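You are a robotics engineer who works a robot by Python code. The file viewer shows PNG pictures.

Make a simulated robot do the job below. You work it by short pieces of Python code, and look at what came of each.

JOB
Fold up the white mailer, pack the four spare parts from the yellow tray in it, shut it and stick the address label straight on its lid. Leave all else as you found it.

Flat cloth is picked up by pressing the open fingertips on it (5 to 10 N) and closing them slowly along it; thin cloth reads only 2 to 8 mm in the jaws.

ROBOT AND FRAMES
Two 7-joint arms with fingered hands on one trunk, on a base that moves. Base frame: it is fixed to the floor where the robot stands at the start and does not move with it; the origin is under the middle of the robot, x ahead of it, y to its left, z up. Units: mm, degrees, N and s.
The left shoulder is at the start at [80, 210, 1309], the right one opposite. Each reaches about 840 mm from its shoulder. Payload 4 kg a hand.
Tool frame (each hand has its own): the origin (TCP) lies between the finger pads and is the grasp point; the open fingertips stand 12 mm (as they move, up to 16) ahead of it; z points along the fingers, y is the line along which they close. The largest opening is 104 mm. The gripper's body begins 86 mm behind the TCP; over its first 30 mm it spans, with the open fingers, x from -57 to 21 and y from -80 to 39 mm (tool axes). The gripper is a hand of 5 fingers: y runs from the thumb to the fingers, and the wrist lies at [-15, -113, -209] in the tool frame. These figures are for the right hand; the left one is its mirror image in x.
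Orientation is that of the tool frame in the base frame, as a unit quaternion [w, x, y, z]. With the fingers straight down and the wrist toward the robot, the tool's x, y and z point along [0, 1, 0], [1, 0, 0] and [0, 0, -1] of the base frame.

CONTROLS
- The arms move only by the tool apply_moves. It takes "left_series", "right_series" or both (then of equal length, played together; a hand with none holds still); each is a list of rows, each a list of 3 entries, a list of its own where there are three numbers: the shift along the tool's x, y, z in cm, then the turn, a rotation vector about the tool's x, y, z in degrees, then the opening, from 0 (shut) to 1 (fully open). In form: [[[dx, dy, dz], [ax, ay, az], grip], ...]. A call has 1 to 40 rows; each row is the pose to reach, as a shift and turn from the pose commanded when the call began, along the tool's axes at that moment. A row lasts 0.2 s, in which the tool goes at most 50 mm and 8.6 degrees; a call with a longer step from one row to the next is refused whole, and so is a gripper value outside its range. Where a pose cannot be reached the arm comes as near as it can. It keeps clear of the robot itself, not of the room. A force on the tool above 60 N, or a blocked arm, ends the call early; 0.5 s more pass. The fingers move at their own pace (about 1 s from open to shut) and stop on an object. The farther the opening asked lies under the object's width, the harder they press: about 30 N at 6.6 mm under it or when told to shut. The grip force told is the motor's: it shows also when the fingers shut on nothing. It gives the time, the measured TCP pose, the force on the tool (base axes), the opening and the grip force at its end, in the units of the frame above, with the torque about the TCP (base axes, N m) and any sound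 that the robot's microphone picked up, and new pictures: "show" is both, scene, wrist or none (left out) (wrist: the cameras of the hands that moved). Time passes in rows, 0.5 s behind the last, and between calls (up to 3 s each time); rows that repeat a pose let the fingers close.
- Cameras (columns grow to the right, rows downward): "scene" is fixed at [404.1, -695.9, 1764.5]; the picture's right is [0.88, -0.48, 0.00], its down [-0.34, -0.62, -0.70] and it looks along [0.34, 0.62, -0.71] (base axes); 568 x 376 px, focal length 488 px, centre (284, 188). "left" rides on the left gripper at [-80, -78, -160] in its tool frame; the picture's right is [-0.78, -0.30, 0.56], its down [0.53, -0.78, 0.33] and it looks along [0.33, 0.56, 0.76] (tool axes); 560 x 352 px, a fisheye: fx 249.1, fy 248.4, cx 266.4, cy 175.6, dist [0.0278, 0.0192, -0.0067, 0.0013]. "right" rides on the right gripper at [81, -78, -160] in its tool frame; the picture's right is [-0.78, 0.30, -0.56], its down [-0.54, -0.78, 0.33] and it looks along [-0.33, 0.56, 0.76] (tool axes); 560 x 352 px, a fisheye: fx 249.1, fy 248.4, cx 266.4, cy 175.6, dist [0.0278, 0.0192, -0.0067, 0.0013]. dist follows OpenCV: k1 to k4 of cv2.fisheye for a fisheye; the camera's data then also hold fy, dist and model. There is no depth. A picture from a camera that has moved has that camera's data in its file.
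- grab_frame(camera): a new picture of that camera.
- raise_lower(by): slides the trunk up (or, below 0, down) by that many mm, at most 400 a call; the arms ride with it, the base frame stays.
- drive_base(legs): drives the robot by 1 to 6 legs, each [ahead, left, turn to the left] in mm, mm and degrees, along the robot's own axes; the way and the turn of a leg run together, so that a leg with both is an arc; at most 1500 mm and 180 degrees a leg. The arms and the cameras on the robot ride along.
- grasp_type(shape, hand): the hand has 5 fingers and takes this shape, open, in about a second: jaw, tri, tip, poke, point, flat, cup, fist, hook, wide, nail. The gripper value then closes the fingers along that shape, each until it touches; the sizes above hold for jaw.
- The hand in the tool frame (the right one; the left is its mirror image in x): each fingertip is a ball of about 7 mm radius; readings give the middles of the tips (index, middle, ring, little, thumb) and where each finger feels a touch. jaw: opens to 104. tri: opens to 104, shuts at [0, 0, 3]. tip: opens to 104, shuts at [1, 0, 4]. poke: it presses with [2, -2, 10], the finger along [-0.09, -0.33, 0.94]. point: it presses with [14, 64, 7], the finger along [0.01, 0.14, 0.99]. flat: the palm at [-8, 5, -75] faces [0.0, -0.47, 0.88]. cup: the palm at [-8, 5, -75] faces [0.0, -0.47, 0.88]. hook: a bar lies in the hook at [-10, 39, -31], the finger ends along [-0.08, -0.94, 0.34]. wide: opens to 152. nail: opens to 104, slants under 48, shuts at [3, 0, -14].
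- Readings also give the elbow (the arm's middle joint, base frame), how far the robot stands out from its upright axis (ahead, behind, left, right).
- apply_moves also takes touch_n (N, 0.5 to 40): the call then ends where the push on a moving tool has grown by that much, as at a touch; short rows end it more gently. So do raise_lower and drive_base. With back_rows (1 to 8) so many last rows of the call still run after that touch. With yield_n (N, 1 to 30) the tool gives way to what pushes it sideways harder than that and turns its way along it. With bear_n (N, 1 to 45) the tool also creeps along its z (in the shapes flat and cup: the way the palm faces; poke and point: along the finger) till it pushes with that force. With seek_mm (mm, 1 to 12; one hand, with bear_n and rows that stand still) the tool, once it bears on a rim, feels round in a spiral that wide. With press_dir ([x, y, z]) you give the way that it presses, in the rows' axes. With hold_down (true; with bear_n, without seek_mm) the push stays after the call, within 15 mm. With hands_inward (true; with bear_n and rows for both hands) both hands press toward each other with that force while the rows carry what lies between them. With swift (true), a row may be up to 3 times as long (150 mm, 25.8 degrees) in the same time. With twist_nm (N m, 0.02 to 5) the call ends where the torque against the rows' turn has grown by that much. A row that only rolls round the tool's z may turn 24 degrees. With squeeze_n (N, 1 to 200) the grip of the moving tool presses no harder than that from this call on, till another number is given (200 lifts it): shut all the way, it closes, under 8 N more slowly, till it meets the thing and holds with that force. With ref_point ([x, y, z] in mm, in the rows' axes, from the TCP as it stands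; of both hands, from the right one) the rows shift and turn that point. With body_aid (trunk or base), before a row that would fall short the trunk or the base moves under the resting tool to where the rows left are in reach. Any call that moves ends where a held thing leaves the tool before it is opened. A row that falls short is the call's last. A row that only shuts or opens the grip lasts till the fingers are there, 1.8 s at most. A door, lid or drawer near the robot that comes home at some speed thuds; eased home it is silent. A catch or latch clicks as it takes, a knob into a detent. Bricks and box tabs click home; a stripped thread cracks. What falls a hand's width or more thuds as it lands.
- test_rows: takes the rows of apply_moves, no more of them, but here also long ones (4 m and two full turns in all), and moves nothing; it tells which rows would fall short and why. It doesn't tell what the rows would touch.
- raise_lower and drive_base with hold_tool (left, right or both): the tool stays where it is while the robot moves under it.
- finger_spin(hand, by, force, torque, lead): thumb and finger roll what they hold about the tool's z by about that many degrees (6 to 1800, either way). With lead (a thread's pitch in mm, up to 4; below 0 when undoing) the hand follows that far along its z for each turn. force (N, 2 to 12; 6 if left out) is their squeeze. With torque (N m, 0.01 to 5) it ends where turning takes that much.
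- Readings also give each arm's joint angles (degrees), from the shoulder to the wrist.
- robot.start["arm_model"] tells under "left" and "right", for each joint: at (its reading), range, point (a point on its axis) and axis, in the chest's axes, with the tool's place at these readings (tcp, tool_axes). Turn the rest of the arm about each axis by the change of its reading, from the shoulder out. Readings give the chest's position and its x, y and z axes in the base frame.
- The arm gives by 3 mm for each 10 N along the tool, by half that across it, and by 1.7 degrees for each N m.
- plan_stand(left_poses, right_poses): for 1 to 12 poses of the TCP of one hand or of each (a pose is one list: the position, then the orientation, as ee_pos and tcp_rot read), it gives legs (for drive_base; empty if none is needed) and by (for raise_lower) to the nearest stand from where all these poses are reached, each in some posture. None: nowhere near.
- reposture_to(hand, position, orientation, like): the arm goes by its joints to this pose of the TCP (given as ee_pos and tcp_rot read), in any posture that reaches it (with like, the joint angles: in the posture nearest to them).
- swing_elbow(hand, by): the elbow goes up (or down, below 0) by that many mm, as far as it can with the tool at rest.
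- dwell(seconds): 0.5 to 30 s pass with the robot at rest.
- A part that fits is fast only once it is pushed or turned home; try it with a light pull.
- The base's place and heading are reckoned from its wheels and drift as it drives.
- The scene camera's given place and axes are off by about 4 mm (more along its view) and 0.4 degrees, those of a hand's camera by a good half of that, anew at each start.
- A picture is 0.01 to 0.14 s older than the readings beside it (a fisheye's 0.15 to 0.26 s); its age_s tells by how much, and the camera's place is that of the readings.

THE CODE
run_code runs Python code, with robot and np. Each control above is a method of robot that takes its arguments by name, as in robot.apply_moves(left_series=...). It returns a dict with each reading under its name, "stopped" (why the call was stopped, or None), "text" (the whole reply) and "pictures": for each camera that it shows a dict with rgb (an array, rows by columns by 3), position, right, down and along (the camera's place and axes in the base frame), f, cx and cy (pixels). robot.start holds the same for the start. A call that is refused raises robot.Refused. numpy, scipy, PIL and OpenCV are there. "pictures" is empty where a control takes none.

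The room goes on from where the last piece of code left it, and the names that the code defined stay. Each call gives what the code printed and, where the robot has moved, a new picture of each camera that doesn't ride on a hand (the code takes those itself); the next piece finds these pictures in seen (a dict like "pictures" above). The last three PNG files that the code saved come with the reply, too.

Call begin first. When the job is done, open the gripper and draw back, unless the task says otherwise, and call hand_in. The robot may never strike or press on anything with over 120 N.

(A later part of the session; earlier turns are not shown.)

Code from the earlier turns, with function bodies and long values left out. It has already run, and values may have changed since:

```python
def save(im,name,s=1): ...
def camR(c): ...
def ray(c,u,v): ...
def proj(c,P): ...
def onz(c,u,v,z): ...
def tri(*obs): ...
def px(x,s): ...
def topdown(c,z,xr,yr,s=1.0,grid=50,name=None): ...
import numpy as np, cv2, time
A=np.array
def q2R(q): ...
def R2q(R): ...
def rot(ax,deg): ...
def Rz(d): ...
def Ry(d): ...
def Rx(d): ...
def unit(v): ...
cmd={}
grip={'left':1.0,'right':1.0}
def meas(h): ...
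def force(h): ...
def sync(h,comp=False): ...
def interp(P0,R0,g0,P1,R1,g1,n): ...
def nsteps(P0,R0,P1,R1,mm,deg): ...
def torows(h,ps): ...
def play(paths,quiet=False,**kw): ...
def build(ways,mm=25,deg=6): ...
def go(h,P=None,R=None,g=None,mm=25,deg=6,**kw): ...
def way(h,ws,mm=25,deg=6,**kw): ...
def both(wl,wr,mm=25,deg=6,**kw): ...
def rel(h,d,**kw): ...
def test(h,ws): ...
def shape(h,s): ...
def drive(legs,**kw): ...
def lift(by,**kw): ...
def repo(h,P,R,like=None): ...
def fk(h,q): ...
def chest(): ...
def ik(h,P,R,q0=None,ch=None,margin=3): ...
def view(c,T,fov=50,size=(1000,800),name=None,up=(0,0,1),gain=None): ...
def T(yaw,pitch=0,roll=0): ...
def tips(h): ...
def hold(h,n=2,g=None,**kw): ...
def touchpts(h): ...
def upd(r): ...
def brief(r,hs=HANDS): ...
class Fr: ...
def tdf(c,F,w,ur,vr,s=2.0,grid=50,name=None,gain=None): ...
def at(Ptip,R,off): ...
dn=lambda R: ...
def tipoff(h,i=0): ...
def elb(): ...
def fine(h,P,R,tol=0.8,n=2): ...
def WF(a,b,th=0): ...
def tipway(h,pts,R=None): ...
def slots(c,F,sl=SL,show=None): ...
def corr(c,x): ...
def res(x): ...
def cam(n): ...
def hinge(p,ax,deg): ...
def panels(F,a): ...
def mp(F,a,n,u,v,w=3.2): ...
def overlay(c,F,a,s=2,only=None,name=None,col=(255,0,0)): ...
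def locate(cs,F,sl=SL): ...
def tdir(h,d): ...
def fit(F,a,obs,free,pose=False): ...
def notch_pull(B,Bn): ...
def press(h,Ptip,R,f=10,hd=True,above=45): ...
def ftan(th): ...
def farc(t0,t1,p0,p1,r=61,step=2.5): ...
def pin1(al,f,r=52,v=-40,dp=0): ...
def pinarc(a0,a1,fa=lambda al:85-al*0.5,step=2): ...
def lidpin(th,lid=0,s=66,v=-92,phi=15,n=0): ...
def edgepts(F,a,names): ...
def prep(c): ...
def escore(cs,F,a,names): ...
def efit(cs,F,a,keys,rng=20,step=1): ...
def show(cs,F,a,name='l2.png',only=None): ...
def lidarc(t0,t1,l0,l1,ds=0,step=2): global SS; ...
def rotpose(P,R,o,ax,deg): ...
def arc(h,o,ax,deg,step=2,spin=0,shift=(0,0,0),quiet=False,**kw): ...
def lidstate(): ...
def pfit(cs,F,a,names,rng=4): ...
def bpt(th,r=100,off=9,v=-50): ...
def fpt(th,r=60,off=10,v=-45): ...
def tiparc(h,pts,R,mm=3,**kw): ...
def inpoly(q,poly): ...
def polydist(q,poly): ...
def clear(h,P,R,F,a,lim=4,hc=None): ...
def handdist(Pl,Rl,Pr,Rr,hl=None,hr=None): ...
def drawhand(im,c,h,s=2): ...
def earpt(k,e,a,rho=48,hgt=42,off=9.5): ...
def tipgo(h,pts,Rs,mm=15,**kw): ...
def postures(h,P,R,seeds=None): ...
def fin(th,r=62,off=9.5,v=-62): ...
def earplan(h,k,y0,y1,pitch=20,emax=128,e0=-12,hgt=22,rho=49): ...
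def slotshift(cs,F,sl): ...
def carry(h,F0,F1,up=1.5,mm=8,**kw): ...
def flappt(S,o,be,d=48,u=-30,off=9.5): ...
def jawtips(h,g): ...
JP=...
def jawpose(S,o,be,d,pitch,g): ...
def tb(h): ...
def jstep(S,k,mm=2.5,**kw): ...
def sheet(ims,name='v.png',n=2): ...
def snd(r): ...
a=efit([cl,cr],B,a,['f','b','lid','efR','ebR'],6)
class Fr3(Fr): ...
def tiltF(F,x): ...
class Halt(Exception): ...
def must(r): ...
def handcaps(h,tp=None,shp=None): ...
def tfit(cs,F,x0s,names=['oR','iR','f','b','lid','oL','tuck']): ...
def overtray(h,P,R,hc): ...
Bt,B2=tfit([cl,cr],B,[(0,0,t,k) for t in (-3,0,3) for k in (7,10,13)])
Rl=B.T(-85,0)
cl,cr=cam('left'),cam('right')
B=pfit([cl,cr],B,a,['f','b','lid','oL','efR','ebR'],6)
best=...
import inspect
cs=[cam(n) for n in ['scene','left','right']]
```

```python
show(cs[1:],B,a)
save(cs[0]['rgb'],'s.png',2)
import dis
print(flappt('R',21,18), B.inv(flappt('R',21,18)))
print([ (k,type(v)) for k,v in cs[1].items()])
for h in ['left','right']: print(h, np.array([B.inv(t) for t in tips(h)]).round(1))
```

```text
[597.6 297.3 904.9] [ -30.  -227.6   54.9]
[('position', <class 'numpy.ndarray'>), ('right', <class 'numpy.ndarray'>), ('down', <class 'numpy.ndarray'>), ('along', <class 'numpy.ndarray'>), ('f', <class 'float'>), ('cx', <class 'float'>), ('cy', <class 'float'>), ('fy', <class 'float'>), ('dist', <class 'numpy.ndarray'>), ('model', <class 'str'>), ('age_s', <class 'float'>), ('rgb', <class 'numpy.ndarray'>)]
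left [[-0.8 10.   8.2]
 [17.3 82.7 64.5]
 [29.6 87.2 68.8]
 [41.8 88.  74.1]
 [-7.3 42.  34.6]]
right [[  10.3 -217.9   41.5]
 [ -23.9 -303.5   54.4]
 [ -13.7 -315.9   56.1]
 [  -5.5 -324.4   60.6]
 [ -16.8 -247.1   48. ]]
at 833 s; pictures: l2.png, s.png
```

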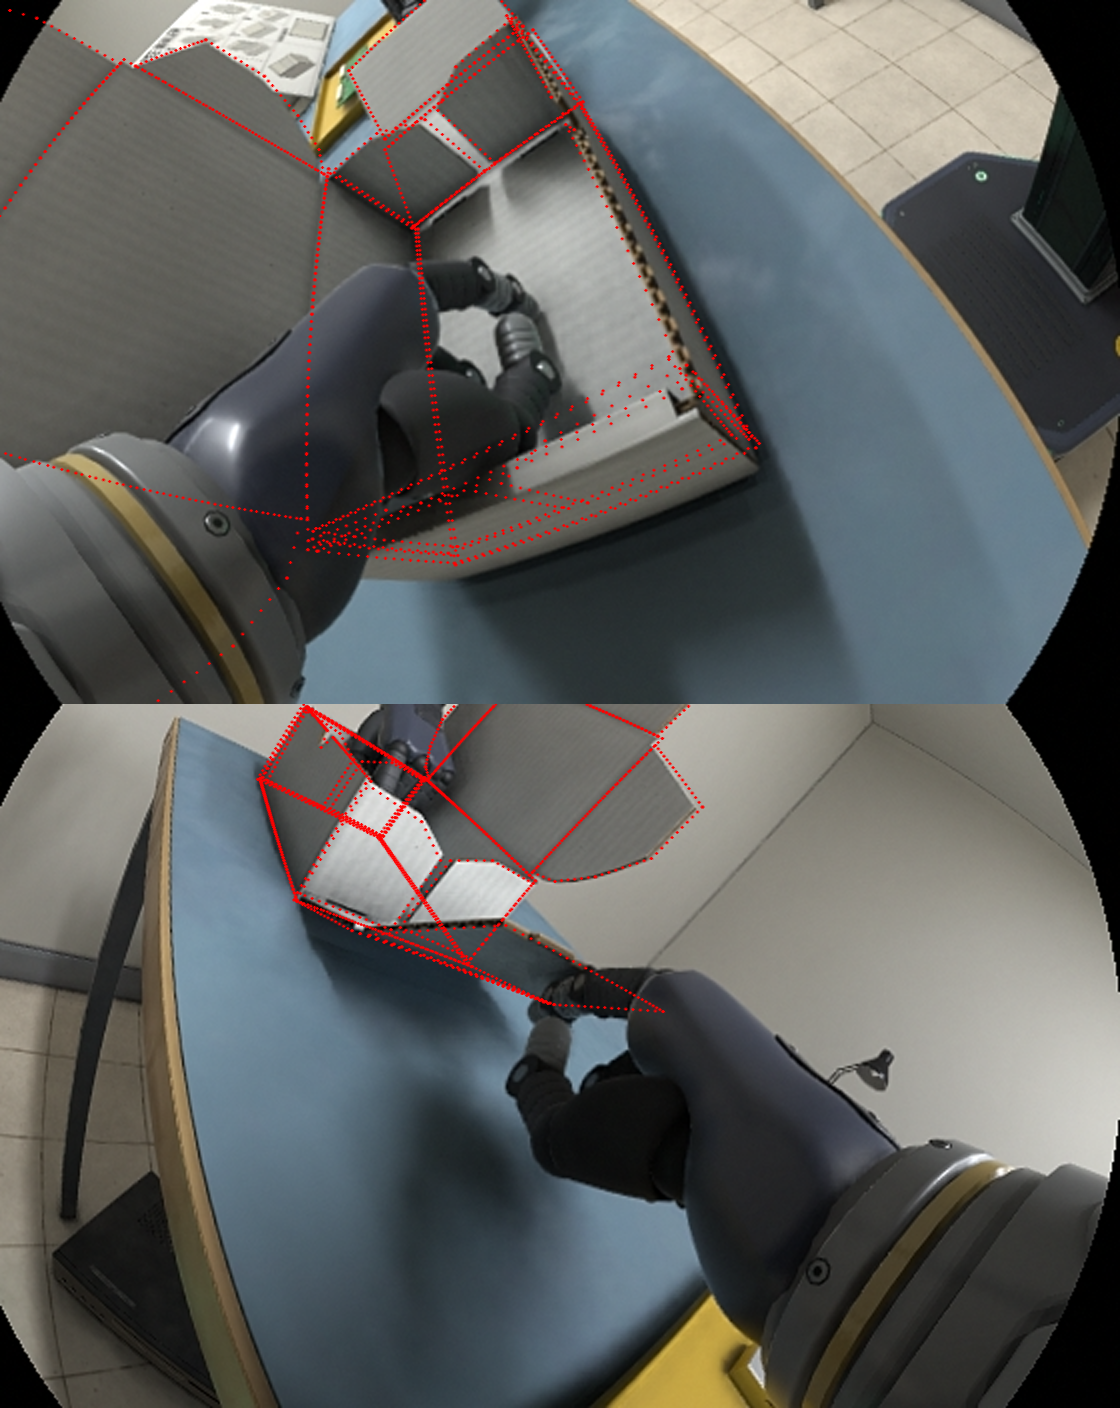

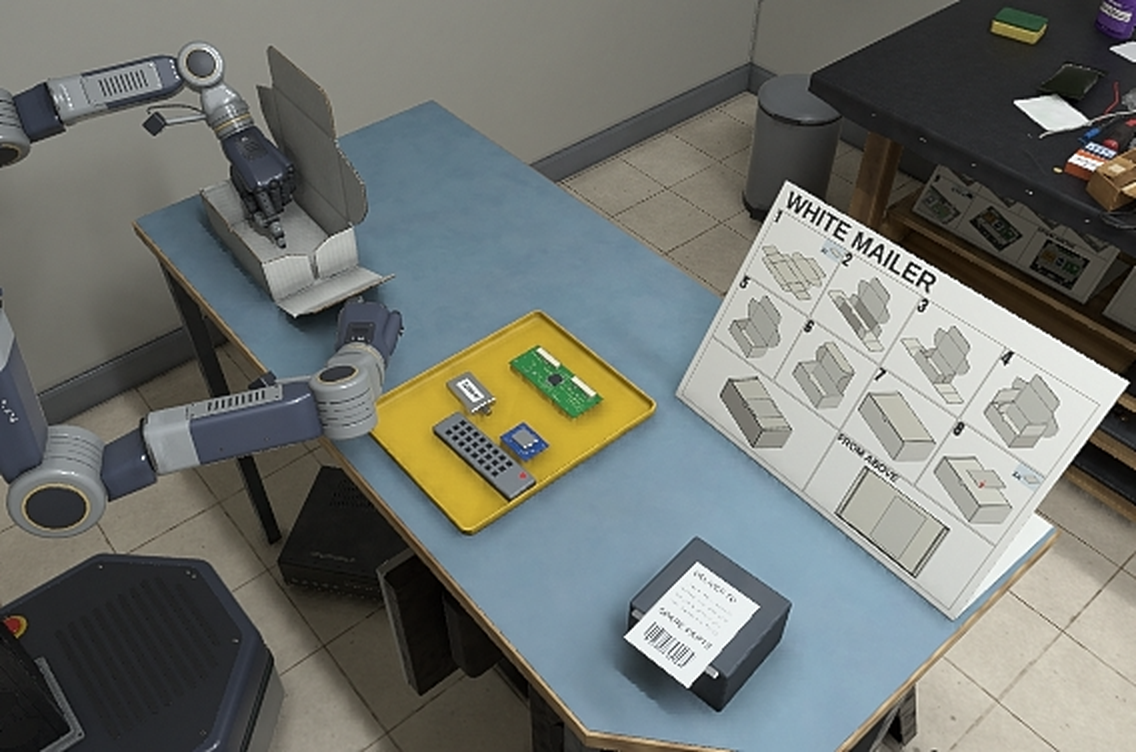

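```python
h='left'
P0,R0=cmd[h][0].copy(),cmd[h][1].copy()
print(meas[h][0] if isinstance(meas,dict) else None)
r=go(h,P0+B.d(0,-2,12) if False else P0+B.R@A([0,-4,12.]),R0,mm=4); must(r)
r=go(h,P0+B.R@A([0,-14,14.]),R0,mm=4); must(r)
print(touchpts(h), force[h] if isinstance(force,dict) else force(h))
cs=[cam(n) for n in ['left','right']]
show(cs,B,a)
```

```text
None
t=834.5  | L P[585.4, 598.9, 859.5] F[0.0, 1.0, 1.1] op0.3 gf0.1 touch[[588.2, 535.7, 852.8], None, None, None, None]
t=835.6  | L P[587.8, 587.0, 860.9] F[-0.8, 0.7, 0.4] op96.2 gf0.0 touch[[590.0, 522.4, 854.8], None, None, None, None]
[[590.0, 522.4, 854.8], None, None, None, None] [-0.8  0.7  0.4]
at 836 s; pictures: scene, l2.png
```

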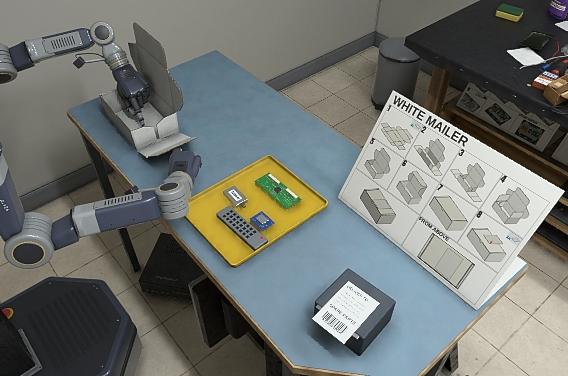

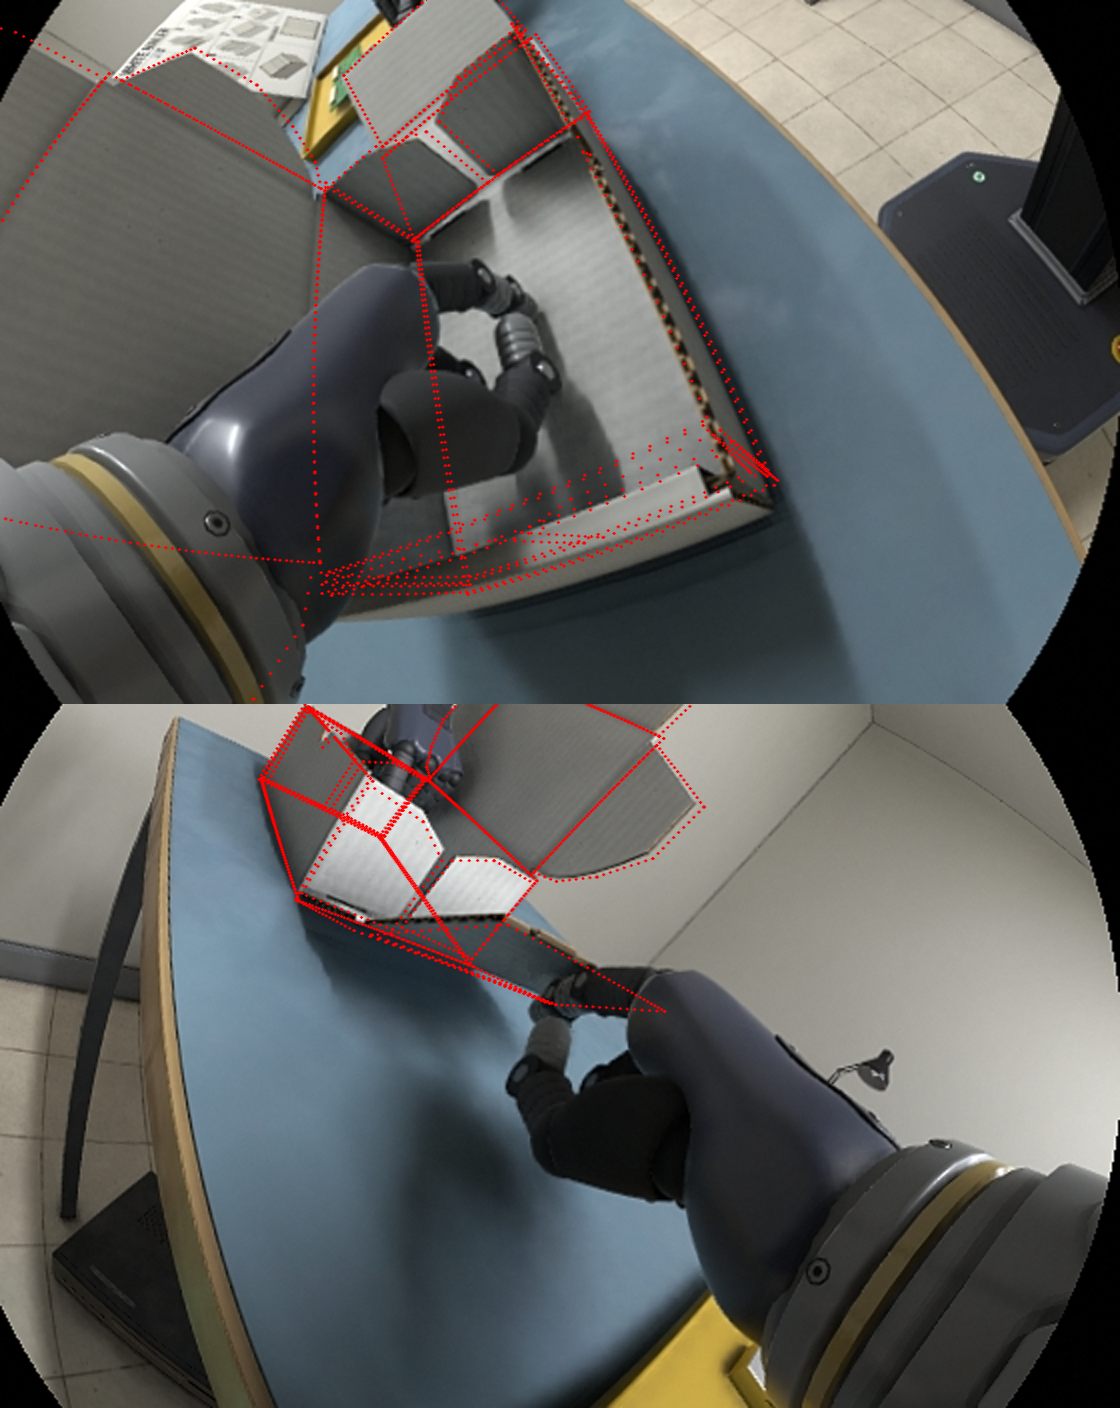

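```python
r=hold('left',8,bear_n=18,hold_down=True)
cs=[cam(n) for n in ['left','right']]
print(B.inv(cs[0]['position']), B.inv(cs[1]['position']))
save(cs[0]['rgb'],'l.png',3)
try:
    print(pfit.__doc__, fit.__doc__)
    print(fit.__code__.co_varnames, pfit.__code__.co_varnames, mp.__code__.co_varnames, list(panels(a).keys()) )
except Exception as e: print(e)
```

```text
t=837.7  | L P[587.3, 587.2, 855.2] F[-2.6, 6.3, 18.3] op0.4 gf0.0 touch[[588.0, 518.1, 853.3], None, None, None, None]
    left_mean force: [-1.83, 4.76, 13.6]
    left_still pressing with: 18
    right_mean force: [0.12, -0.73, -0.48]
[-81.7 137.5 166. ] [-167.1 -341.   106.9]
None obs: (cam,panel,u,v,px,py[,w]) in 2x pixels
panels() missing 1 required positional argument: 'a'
at 838 s; pictures: scene, l.png
```

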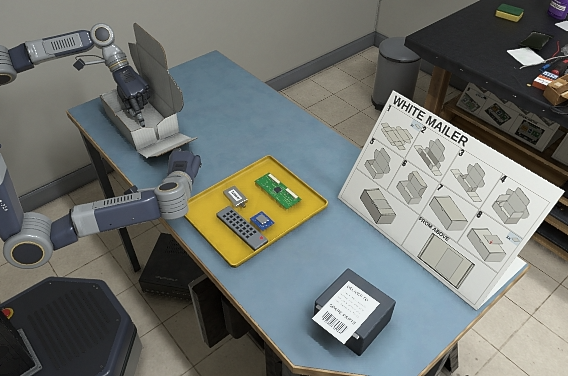

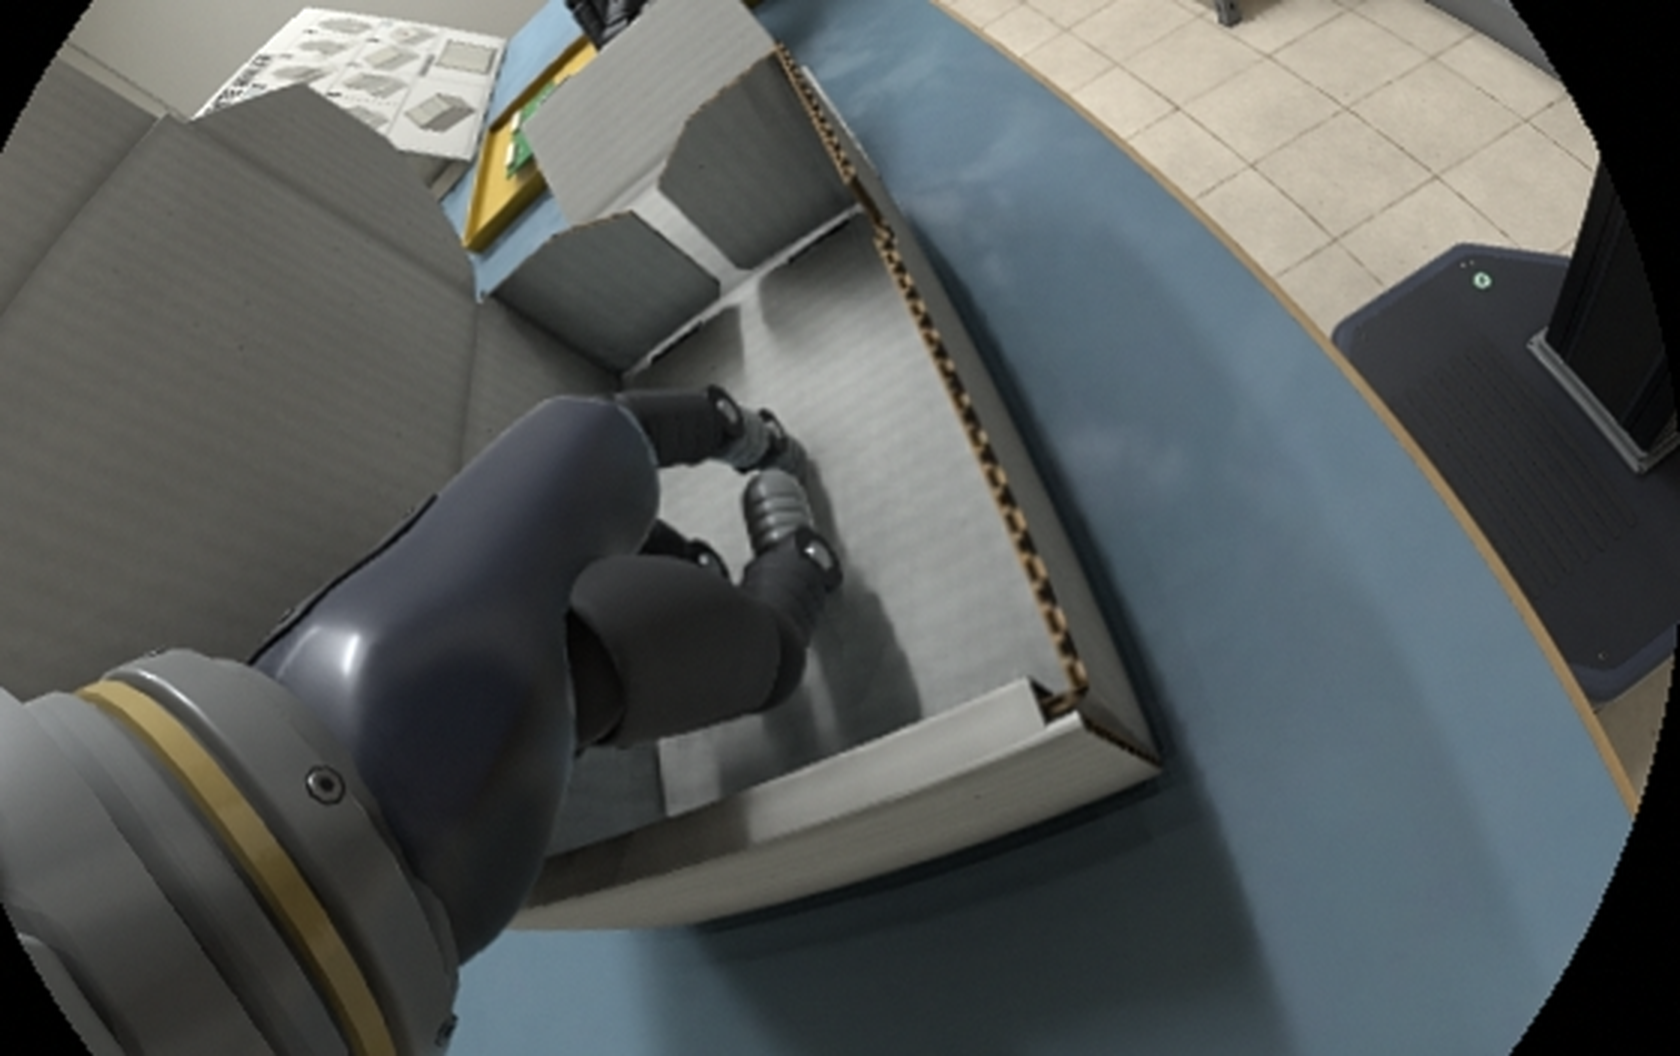

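```python
c=cs[0]
for nm,(u,v),z in [('FL bot',(1160,770),851),('FL top outer',(1080,712),926),('spine inner front',(1030,680),927),('front wall top L end',(1080,690),924),('BR floor',(622,375),853.2),('BR top',(483,295),924),('FR top',(782,48),924),('back floor',(665,812),853.2)]:
    print(nm,B.inv(onz(c,(u+.5)/3-.5,(v+.5)/3-.5,z)).round(1))
pn=panels(B,a); print(type(pn), list(pn.keys()))
for k in ['oL','sL','iL','f']:
    print(k, pn[k] if not isinstance(pn[k],np.ndarray) else np.array([B.inv(q) for q in pn[k]]).round(1))
```

```text
FL bot [-64.2 116.1   1. ]
FL top outer [-65.7 115.4  76. ]
spine inner front [-61.4 109.3  77. ]
front wall top L end [-66.3 112.3  74. ]
BR floor [  68.8 -104.     3.2]
BR top [  74.5 -104.4   74. ]
FR top [-68.6 -96.1  74. ]
back floor [70.2 81.6  3.2]
<class 'dict'> ['base', 'f', 'b', 'lid', 'tuck', 'efL', 'ebL', 'wL', 'oL', 'sL', 'iL', 'efR', 'ebR', 'wR', 'oR', 'sR', 'iR']
oL (array([[  1. ,  -0. ,   0.2, 574.1],
       [  0.2,   0. ,  -1. , 635.9],
       [  0. ,   1. ,   0. , 743.5],
       [  0. ,   0. ,   0. ,   1. ]]), array([[-68. , 108.5,   3.2],
       [-68. , 182. ,   3.2],
       [ 68. , 182. ,   3.2],
       [ 68. , 108.5,   3.2]]))
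sL (array([[  1. ,   0.2,   0. , 545.9],
       [  0.2,  -1. ,  -0. , 813.7],
       [  0. ,   0. ,  -1. , 927.5],
       [  0. ,   0. ,   0. ,   1. ]]), array([[-64. , 182. ,   3.2],
       [-64. , 190. ,   3.2],
       [ 64. , 190. ,   3.2],
       [ 64. , 182. ,   3.2]]))
iL (array([[   1. ,    0. ,   -0.2,  576. ],
       [   0.2,   -0. ,    1. ,  624.1],
       [   0. ,   -1. ,   -0. , 1115.5],
       [   0. ,    0. ,    0. ,    1. ]]), array([[-64. , 190. ,   3.2],
       [-61. , 259.5,   3.2],
       [ 61. , 259.5,   3.2],
       [ 64. , 190. ,   3.2]]))
f (array([[  0. ,  -0.2,   1. , 523.9],
       [  0. ,   1. ,   0.2, 516. ],
       [ -1. ,   0. ,   0. , 785.5],
       [  0. ,   0. ,   0. ,   1. ]]), array([[ -66.5,  104.5,    3.2],
       [-139.5,  104.5,    3.2],
       [-139.5,   10. ,    3.2],
       [-129. ,    0. ,    3.2],
       [-139.5,  -10. ,    3.2],
       [-139.5, -104.5,    3.2],
       [ -66.5, -104.5,    3.2]]))
at 838 s; pictures: none, as the robot has not moved
```

```python
o=B(0.5,6,0); B2=Fr(o[0],o[1],B.th)
try:
    res=pfit(cs,B2,a,['f','oL','sL','efR','ebR','wR','lid','b'],rng=3); print(res)
except Exception as e: print('err',e)
show(cs,B2,a)
```

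```text
pose shift [-0.2  2.8 -0.4]
Fr(590.4,535.6,8.6)
at 838 s; pictures: l2.png
```

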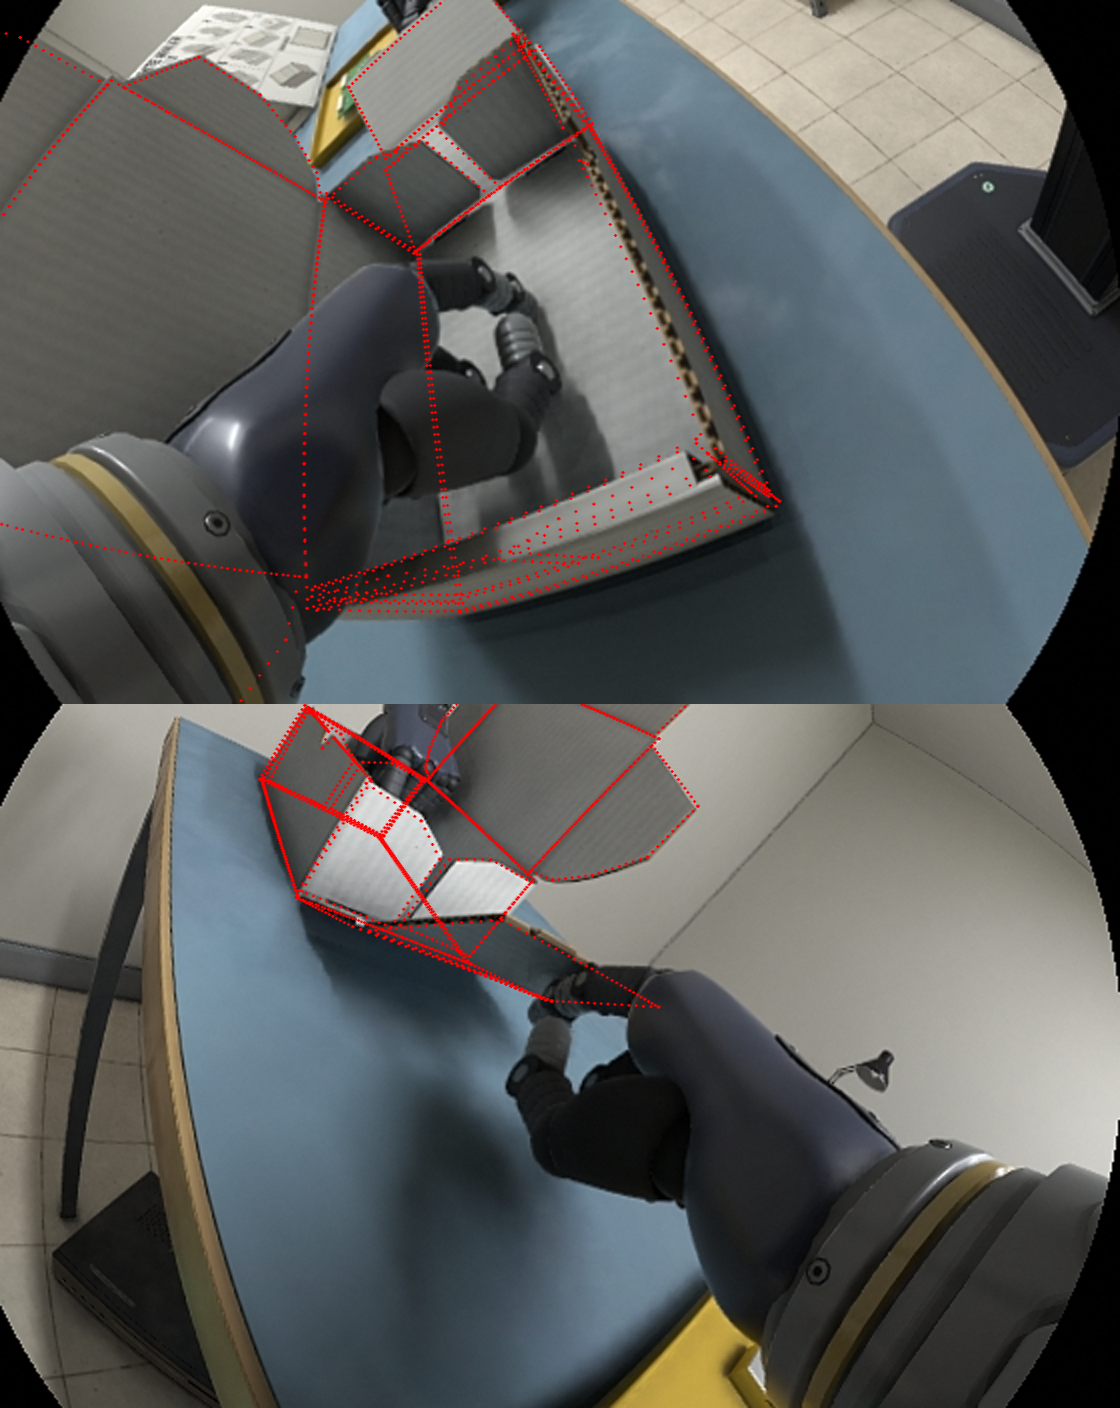

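```python
B=Fr(590.4,534.8,8.6)
h='left'; off=tipoff(h)
print(off)
for pit in [0,-6,-10,-14]:
  for v in [0,5,10]:
    R=B.T(-85,pit); P=at(B(-4,v,10),R,off)
    print(pit,v,clear(h,P,R,B,a,lim=12))
R=B.T(-85,-10); print(test(h,[(at(B(-4,5,12),R,off),R)]))
```

```text
[-13.6  62.4  -1. ]
0 0 {'base:f02': -1, 'b:f30': 9, 'b:f31': 12, 'lid:palm': 7, 'lid:f30': 8, 'efL:t1': 10, 'oL:t0': 12, 'oL:t1': 7, 'sL:t0': 5, 'sL:t1': -1, 'iL:t0': 4, 'iL:t1': -2, 'table:f02': 2}
0 5 {'base:f02': -1, 'b:f30': 9, 'b:f31': 12, 'lid:palm': 7, 'lid:f30': 8, 'efL:t0': 10, 'efL:t1': 6, 'oL:t0': 7, 'oL:t1': 2, 'sL:f22': 12, 'sL:f32': 11, 'sL:t0': 0, 'sL:t1': -6, 'iL:f22': 11, 'iL:f32': 10, 'iL:t0': 0, 'iL:t1': -6, 'table:f02': 2}
0 10 {'base:f02': -1, 'b:f30': 9, 'b:f31': 12, 'lid:palm': 7, 'lid:f30': 8, 'efL:t0': 6, 'efL:t1': 4, 'ebL:f22': 11, 'ebL:f32': 11, 'ebL:t1': 11, 'oL:t0': 3, 'oL:t1': -3, 'sL:f22': 7, 'sL:f32': 6, 'sL:t0': -4, 'sL:t1': -10, 'iL:f12': 10, 'iL:f21': 8, 'iL:f22': 6, 'iL:f31': 8, 'iL:f32': 5, 'iL:t0': -4, 'iL:t1': -10, 'table:f02': 2}
-6 0 {'base:f02': -1, 'b:f30': 9, 'b:f31': 11, 'lid:palm': 7, 'lid:f30': 7, 'sL:t1': 9, 'iL:t1': 9, 'table:f02': 2}
-6 5 {'base:f02': -1, 'b:f30': 9, 'b:f31': 11, 'lid:palm': 7, 'lid:f30': 7, 'sL:t0': 11, 'sL:t1': 5, 'iL:t0': 11, 'iL:t1': 5, 'table:f02': 2}
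-6 10 {'base:f02': -1, 'b:f30': 9, 'b:f31': 11, 'lid:palm': 7, 'lid:f30': 7, 'oL:t1': 8, 'sL:t0': 6, 'sL:t1': 2, 'iL:t0': 6, 'iL:t1': 2, 'table:f02': 2}
-10 0 {'base:f02': -1, 'b:f30': 8, 'b:f31': 11, 'lid:palm': 7, 'lid:f30': 7, 'table:f02': 2}
-10 5 {'base:f02': -1, 'b:f30': 8, 'b:f31': 11, 'lid:palm': 7, 'lid:f30': 7, 'table:f02': 2}
-10 10 {'base:f02': -1, 'b:f30': 8, 'b:f31': 11, 'lid:palm': 7, 'lid:f30': 7, 'sL:t1': 10, 'iL:t1': 10, 'table:f02': 2}
-14 0 {'base:f02': -1, 'b:f30': 8, 'b:f31': 11, 'lid:palm': 6, 'lid:f30': 6, 'table:f02': 2}
-14 5 {'base:f02': -1, 'b:f30': 8, 'b:f31': 11, 'lid:palm': 6, 'lid:f30': 6, 'table:f02': 2}
-14 10 {'base:f02': -1, 'b:f30': 8, 'b:f31': 11, 'lid:palm': 6, 'lid:f30': 6, 'table:f02': 2}
every row is in reach
left fingertips at the last pose, as now bent (base frame): [[586.0, 537.0, 855.0], [596.0, 597.0, 925.0], [609.0, 603.0, 931.0], [621.0, 604.0, 936.0], [576.0, 561.0, 888.0]]
{'stopped': None, 'text': 'every row is in reach\nleft fingertips at the last pose, as now bent (base frame): [[586.0, 537.0, 855.0], [596.0, 597.0, 925.0], [609.0, 603.0, 931.0], [621.0, 604.0, 936.0], [576.0, 561.0, 888.0]]', 'every row is in reach': '', 'left fingertips at the last pose, as now bent (base frame)': [[586.0, 537.0, 855.0], [596.0, 597.0, 925.0], [609.0, 603.0, 931.0], [621.0, 604.0, 936.0], [576.0, 561.0, 888.0]], 'pictures': {}}
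at 838 s; pictures: scene
```

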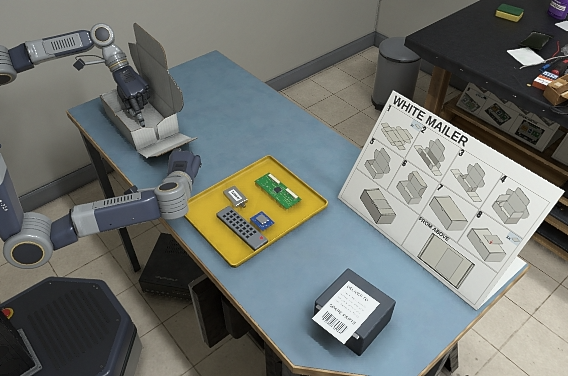

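```python
h='left'
R=B.T(-85,-7)
r=go(h,cmd[h][0]+A([0,0,10.]),cmd[h][1],mm=5); must(r)
r=go(h,at(B(-4,3,16),R,off),R,mm=4,deg=2); must(r)
r=hold('left',8,bear_n=18,hold_down=True)
r=hold('left',4,bear_n=18,hold_down=True)
print(touchpts(h), B.inv(tips(h)[0]))
offR=tipoff('right')
plan=[(25,24,45,42,-30),(40,28,50,37,-30),(55,30,58,32,-30),(70,30,65,28,-30),(82,30,70,25,-30),(90,36,72,22,-30),(90,55,72,18,-30),(90,75,72,12,-30),(90,90,75,8,-22),(90,105,78,3,-22),(90,120,80,-2,-22),(90,135,82,-8,-22)]
ws=[]
for o_,be,yw,pt,u_ in plan:
    R=B.T(yw,pt); Pt=flappt('R',o_,be,u=u_); P=at(Pt,R,offR); ws.append((P,R))
    aa=dict(a,oR=o_,sR=be/2,iR=be/2)
    print((o_,be),B.inv(Pt).round(0),clear('right',P,R,B,aa,lim=5),handdist(cmd['left'][0],cmd['left'][1],P,R))
test('right',ws)
print(B.inv(tips('right')[0]))
```

```text
t=838.6  | L P[587.4, 582.3, 859.4] F[-2.1, 1.0, 5.8] op96.0 gf0.0 touch[[589.0, 517.0, 853.9], None, None, None, None]
t=840.6  | L P[586.6, 599.2, 870.3] F[1.2, 0.6, 1.7] op96.0 gf0.0 touch[[588.7, 534.0, 854.3], None, None, None, None]
t=842.4  | L P[586.0, 600.7, 867.2] F[0.3, 5.3, 17.6] op96.0 gf0.0 touch[[588.7, 532.6, 853.5], None, None, None, None]
    left_mean force: [0.13, 4.73, 15.08]
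    left_still pressing with: 18
    right_mean force: [-0.17, -0.46, -0.45]
t=843.4  | L P[586.0, 600.2, 866.3] F[0.0, 5.5, 17.7] op0.0 gf0.0 touch[[587.9, 531.9, 853.2], None, None, None, None]
    left_mean force: [-0.48, 6.81, 18.2]
    left_still pressing with: 18
    right_mean force: [0.33, -0.25, -0.31]
[[587.9, 531.9, 853.2], None, None, None, None] [-3.3  1.7  7. ]
(25, 24) [ -30. -220.   68.] {'iR:f01': -1, 'iR:f02': 0} (214, 'f01', 'f02')
(40, 28) [ -30. -197.   97.] {'iR:f01': 4, 'iR:f02': 0} (196, 'f00', 'f02')
(55, 30) [ -30. -167.  117.] {'iR:f02': 0} (175, 'f00', 'f02')
(70, 30) [ -30. -136.  128.] {'iR:f02': 0} (151, 'f00', 'f02')
(82, 30) [ -30. -109.  131.] {'iR:f02': 0} (128, 'palm', 'f02')
(90, 36) [-30. -86. 128.] {'iR:f02': 0} (105, 'palm', 'f02')
(90, 55) [-30. -71. 118.] {'iR:f02': 0} (90, 'palm', 'f02')
(90, 75) [-30. -60. 104.] {'iR:f02': 0} (74, 'f00', 'f02')
(90, 90) [-22. -55.  91.] {'iR:f02': 0} (62, 'f00', 'f02')
(90, 105) [-22. -53.  78.] {'iR:f02': 0} (55, 'f00', 'f02')
(90, 120) [-22. -55.  64.] {'iR:f02': 0} (52, 'f00', 'f02')
(90, 135) [-22. -60.  52.] {'sR:f10': 4, 'sR:f11': 5, 'sR:f20': 4, 'sR:t1': 2, 'sR:t2': 1, 'iR:f02': 0, 'iR:f10': 4, 'iR:f11': 5, 'iR:f20': 4, 'iR:t1': 3, 'iR:t2': 0} (55, 'f00', 'f02')
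every row is in reach
right fingertips at the last pose, as now bent (base frame): [[577.0, 471.0, 901.0], [601.0, 410.0, 969.0], [616.0, 409.0, 974.0], [628.0, 409.0, 978.0], [573.0, 443.0, 933.0]]
[  12.5 -223.    43.1]
at 844 s; pictures: scene
```

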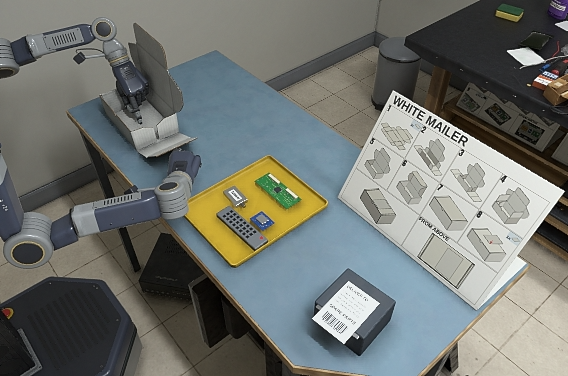

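```python
print(offR)
h='right'
def runplan(pl,mm=3.5,tn=5):
    pts=[flappt('R',o_,be,u=u_) for o_,be,yw,pt,u_ in pl]; Rs=[B.T(yw,pt) for o_,be,yw,pt,u_ in pl]
    return tiparc('right',pts,Rs,mm=mm,touch_n=tn)
r=runplan([(25,24,48,38,-10),(40,28,50,37,-25),(55,30,58,32,-30)]); must(r)
cs=[cam(n) for n in ['left','right']]
a.update(oR=55,sR=15,iR=15)
show(cs,B,a)
```

```text
[14.1 63.3 -0.3]
right tip [ -31.3 -167.2  116.5] F [ 0.2 -0.8 -0.4] touch [[-30.7, -158.9, 115.6], None, None, None, None]
at 851 s; pictures: scene, l2.png
```

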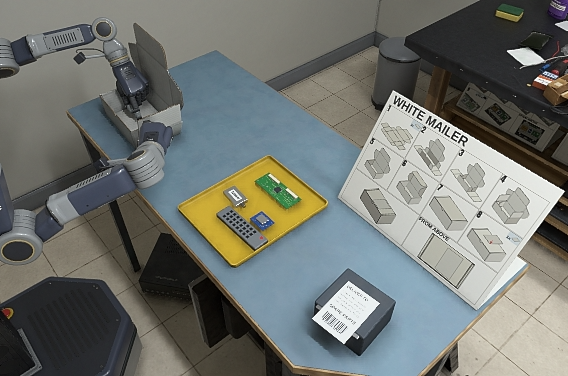

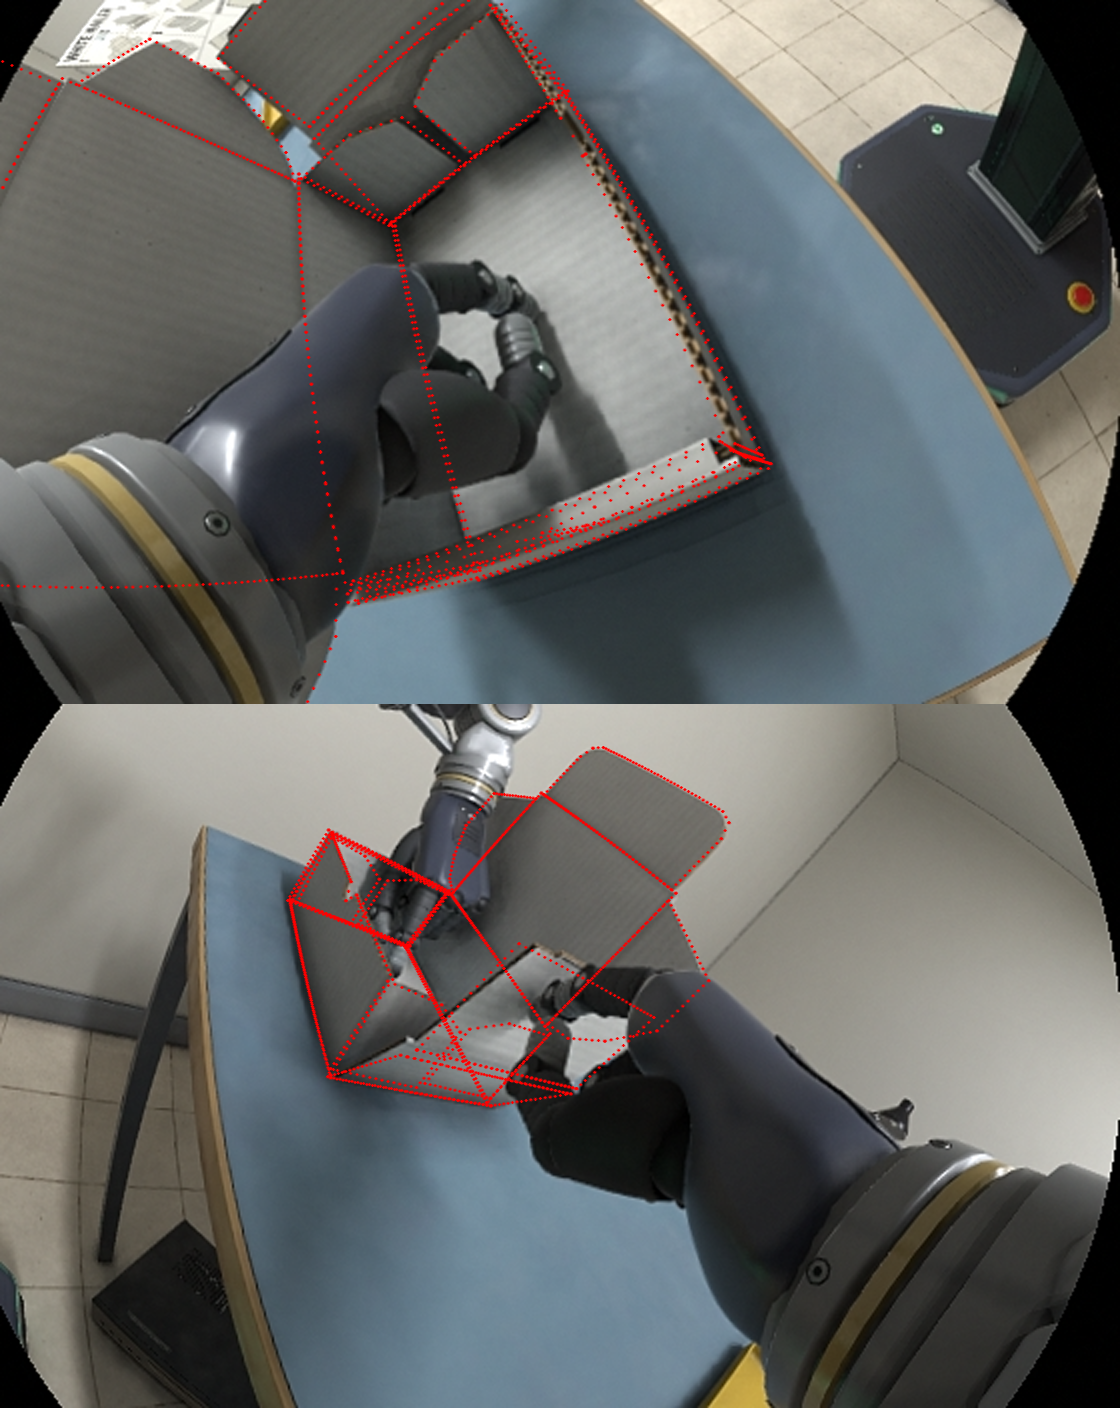

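```python
r=runplan([(70,30,65,28,-30),(82,30,70,25,-30),(90,36,72,22,-30),(90,55,72,18,-30)],mm=3,tn=4); must(r)
cs=[cam(n) for n in ['left','right']]
a.update(oR=89,sR=28,iR=28)
show(cs,B,a)
```

```text
right tip [-31.6 -70.5 119. ] F [ 0.2 -1.5  1.1] touch [[-33.1, -63.4, 116.3], None, None, None, None]
at 859 s; pictures: scene, l2.png
```

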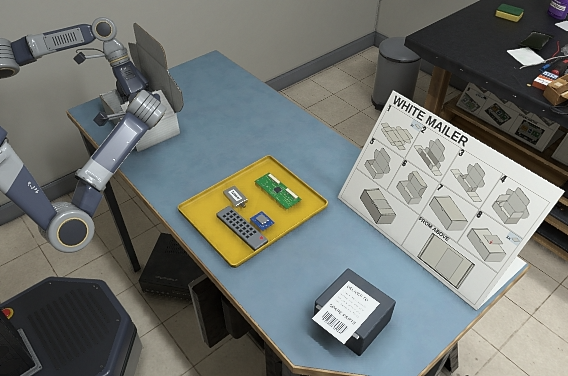

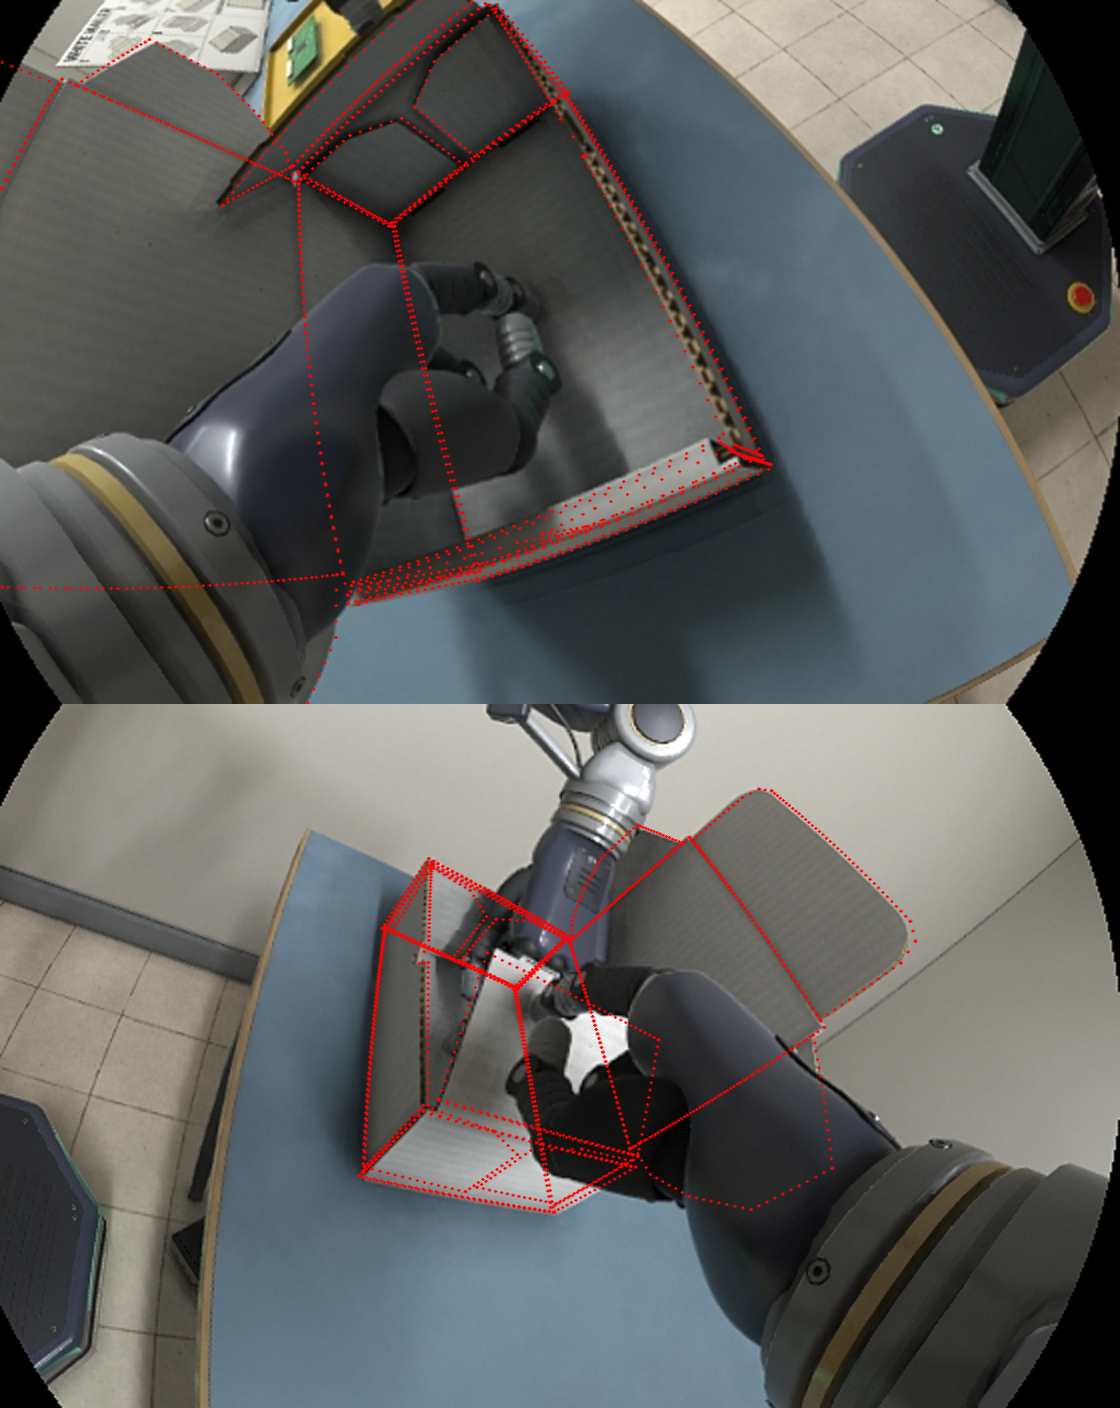

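```python
r=runplan([(90,75,72,12,-30),(90,90,75,8,-22),(90,105,78,3,-22)],mm=3,tn=4); must(r)
r=runplan([(90,120,80,-2,-22),(90,135,82,-8,-22)],mm=3,tn=4); must(r)
cs=[cam(n) for n in ['left','right']]
a.update(oR=89,sR=67,iR=67)
show(cs,B,a)
```

```text
right tip [-21.3 -54.4  76. ] F [-0.5  0.1  1.5] touch [[-21.5, -55.9, 70.6], None, None, None, None]
right tip [-21.4 -60.8  55.2] F [-0.2  0.6  1.8] touch [[-22.2, -62.7, 50.7], None, None, None, None]
at 864 s; pictures: scene, l2.png
```

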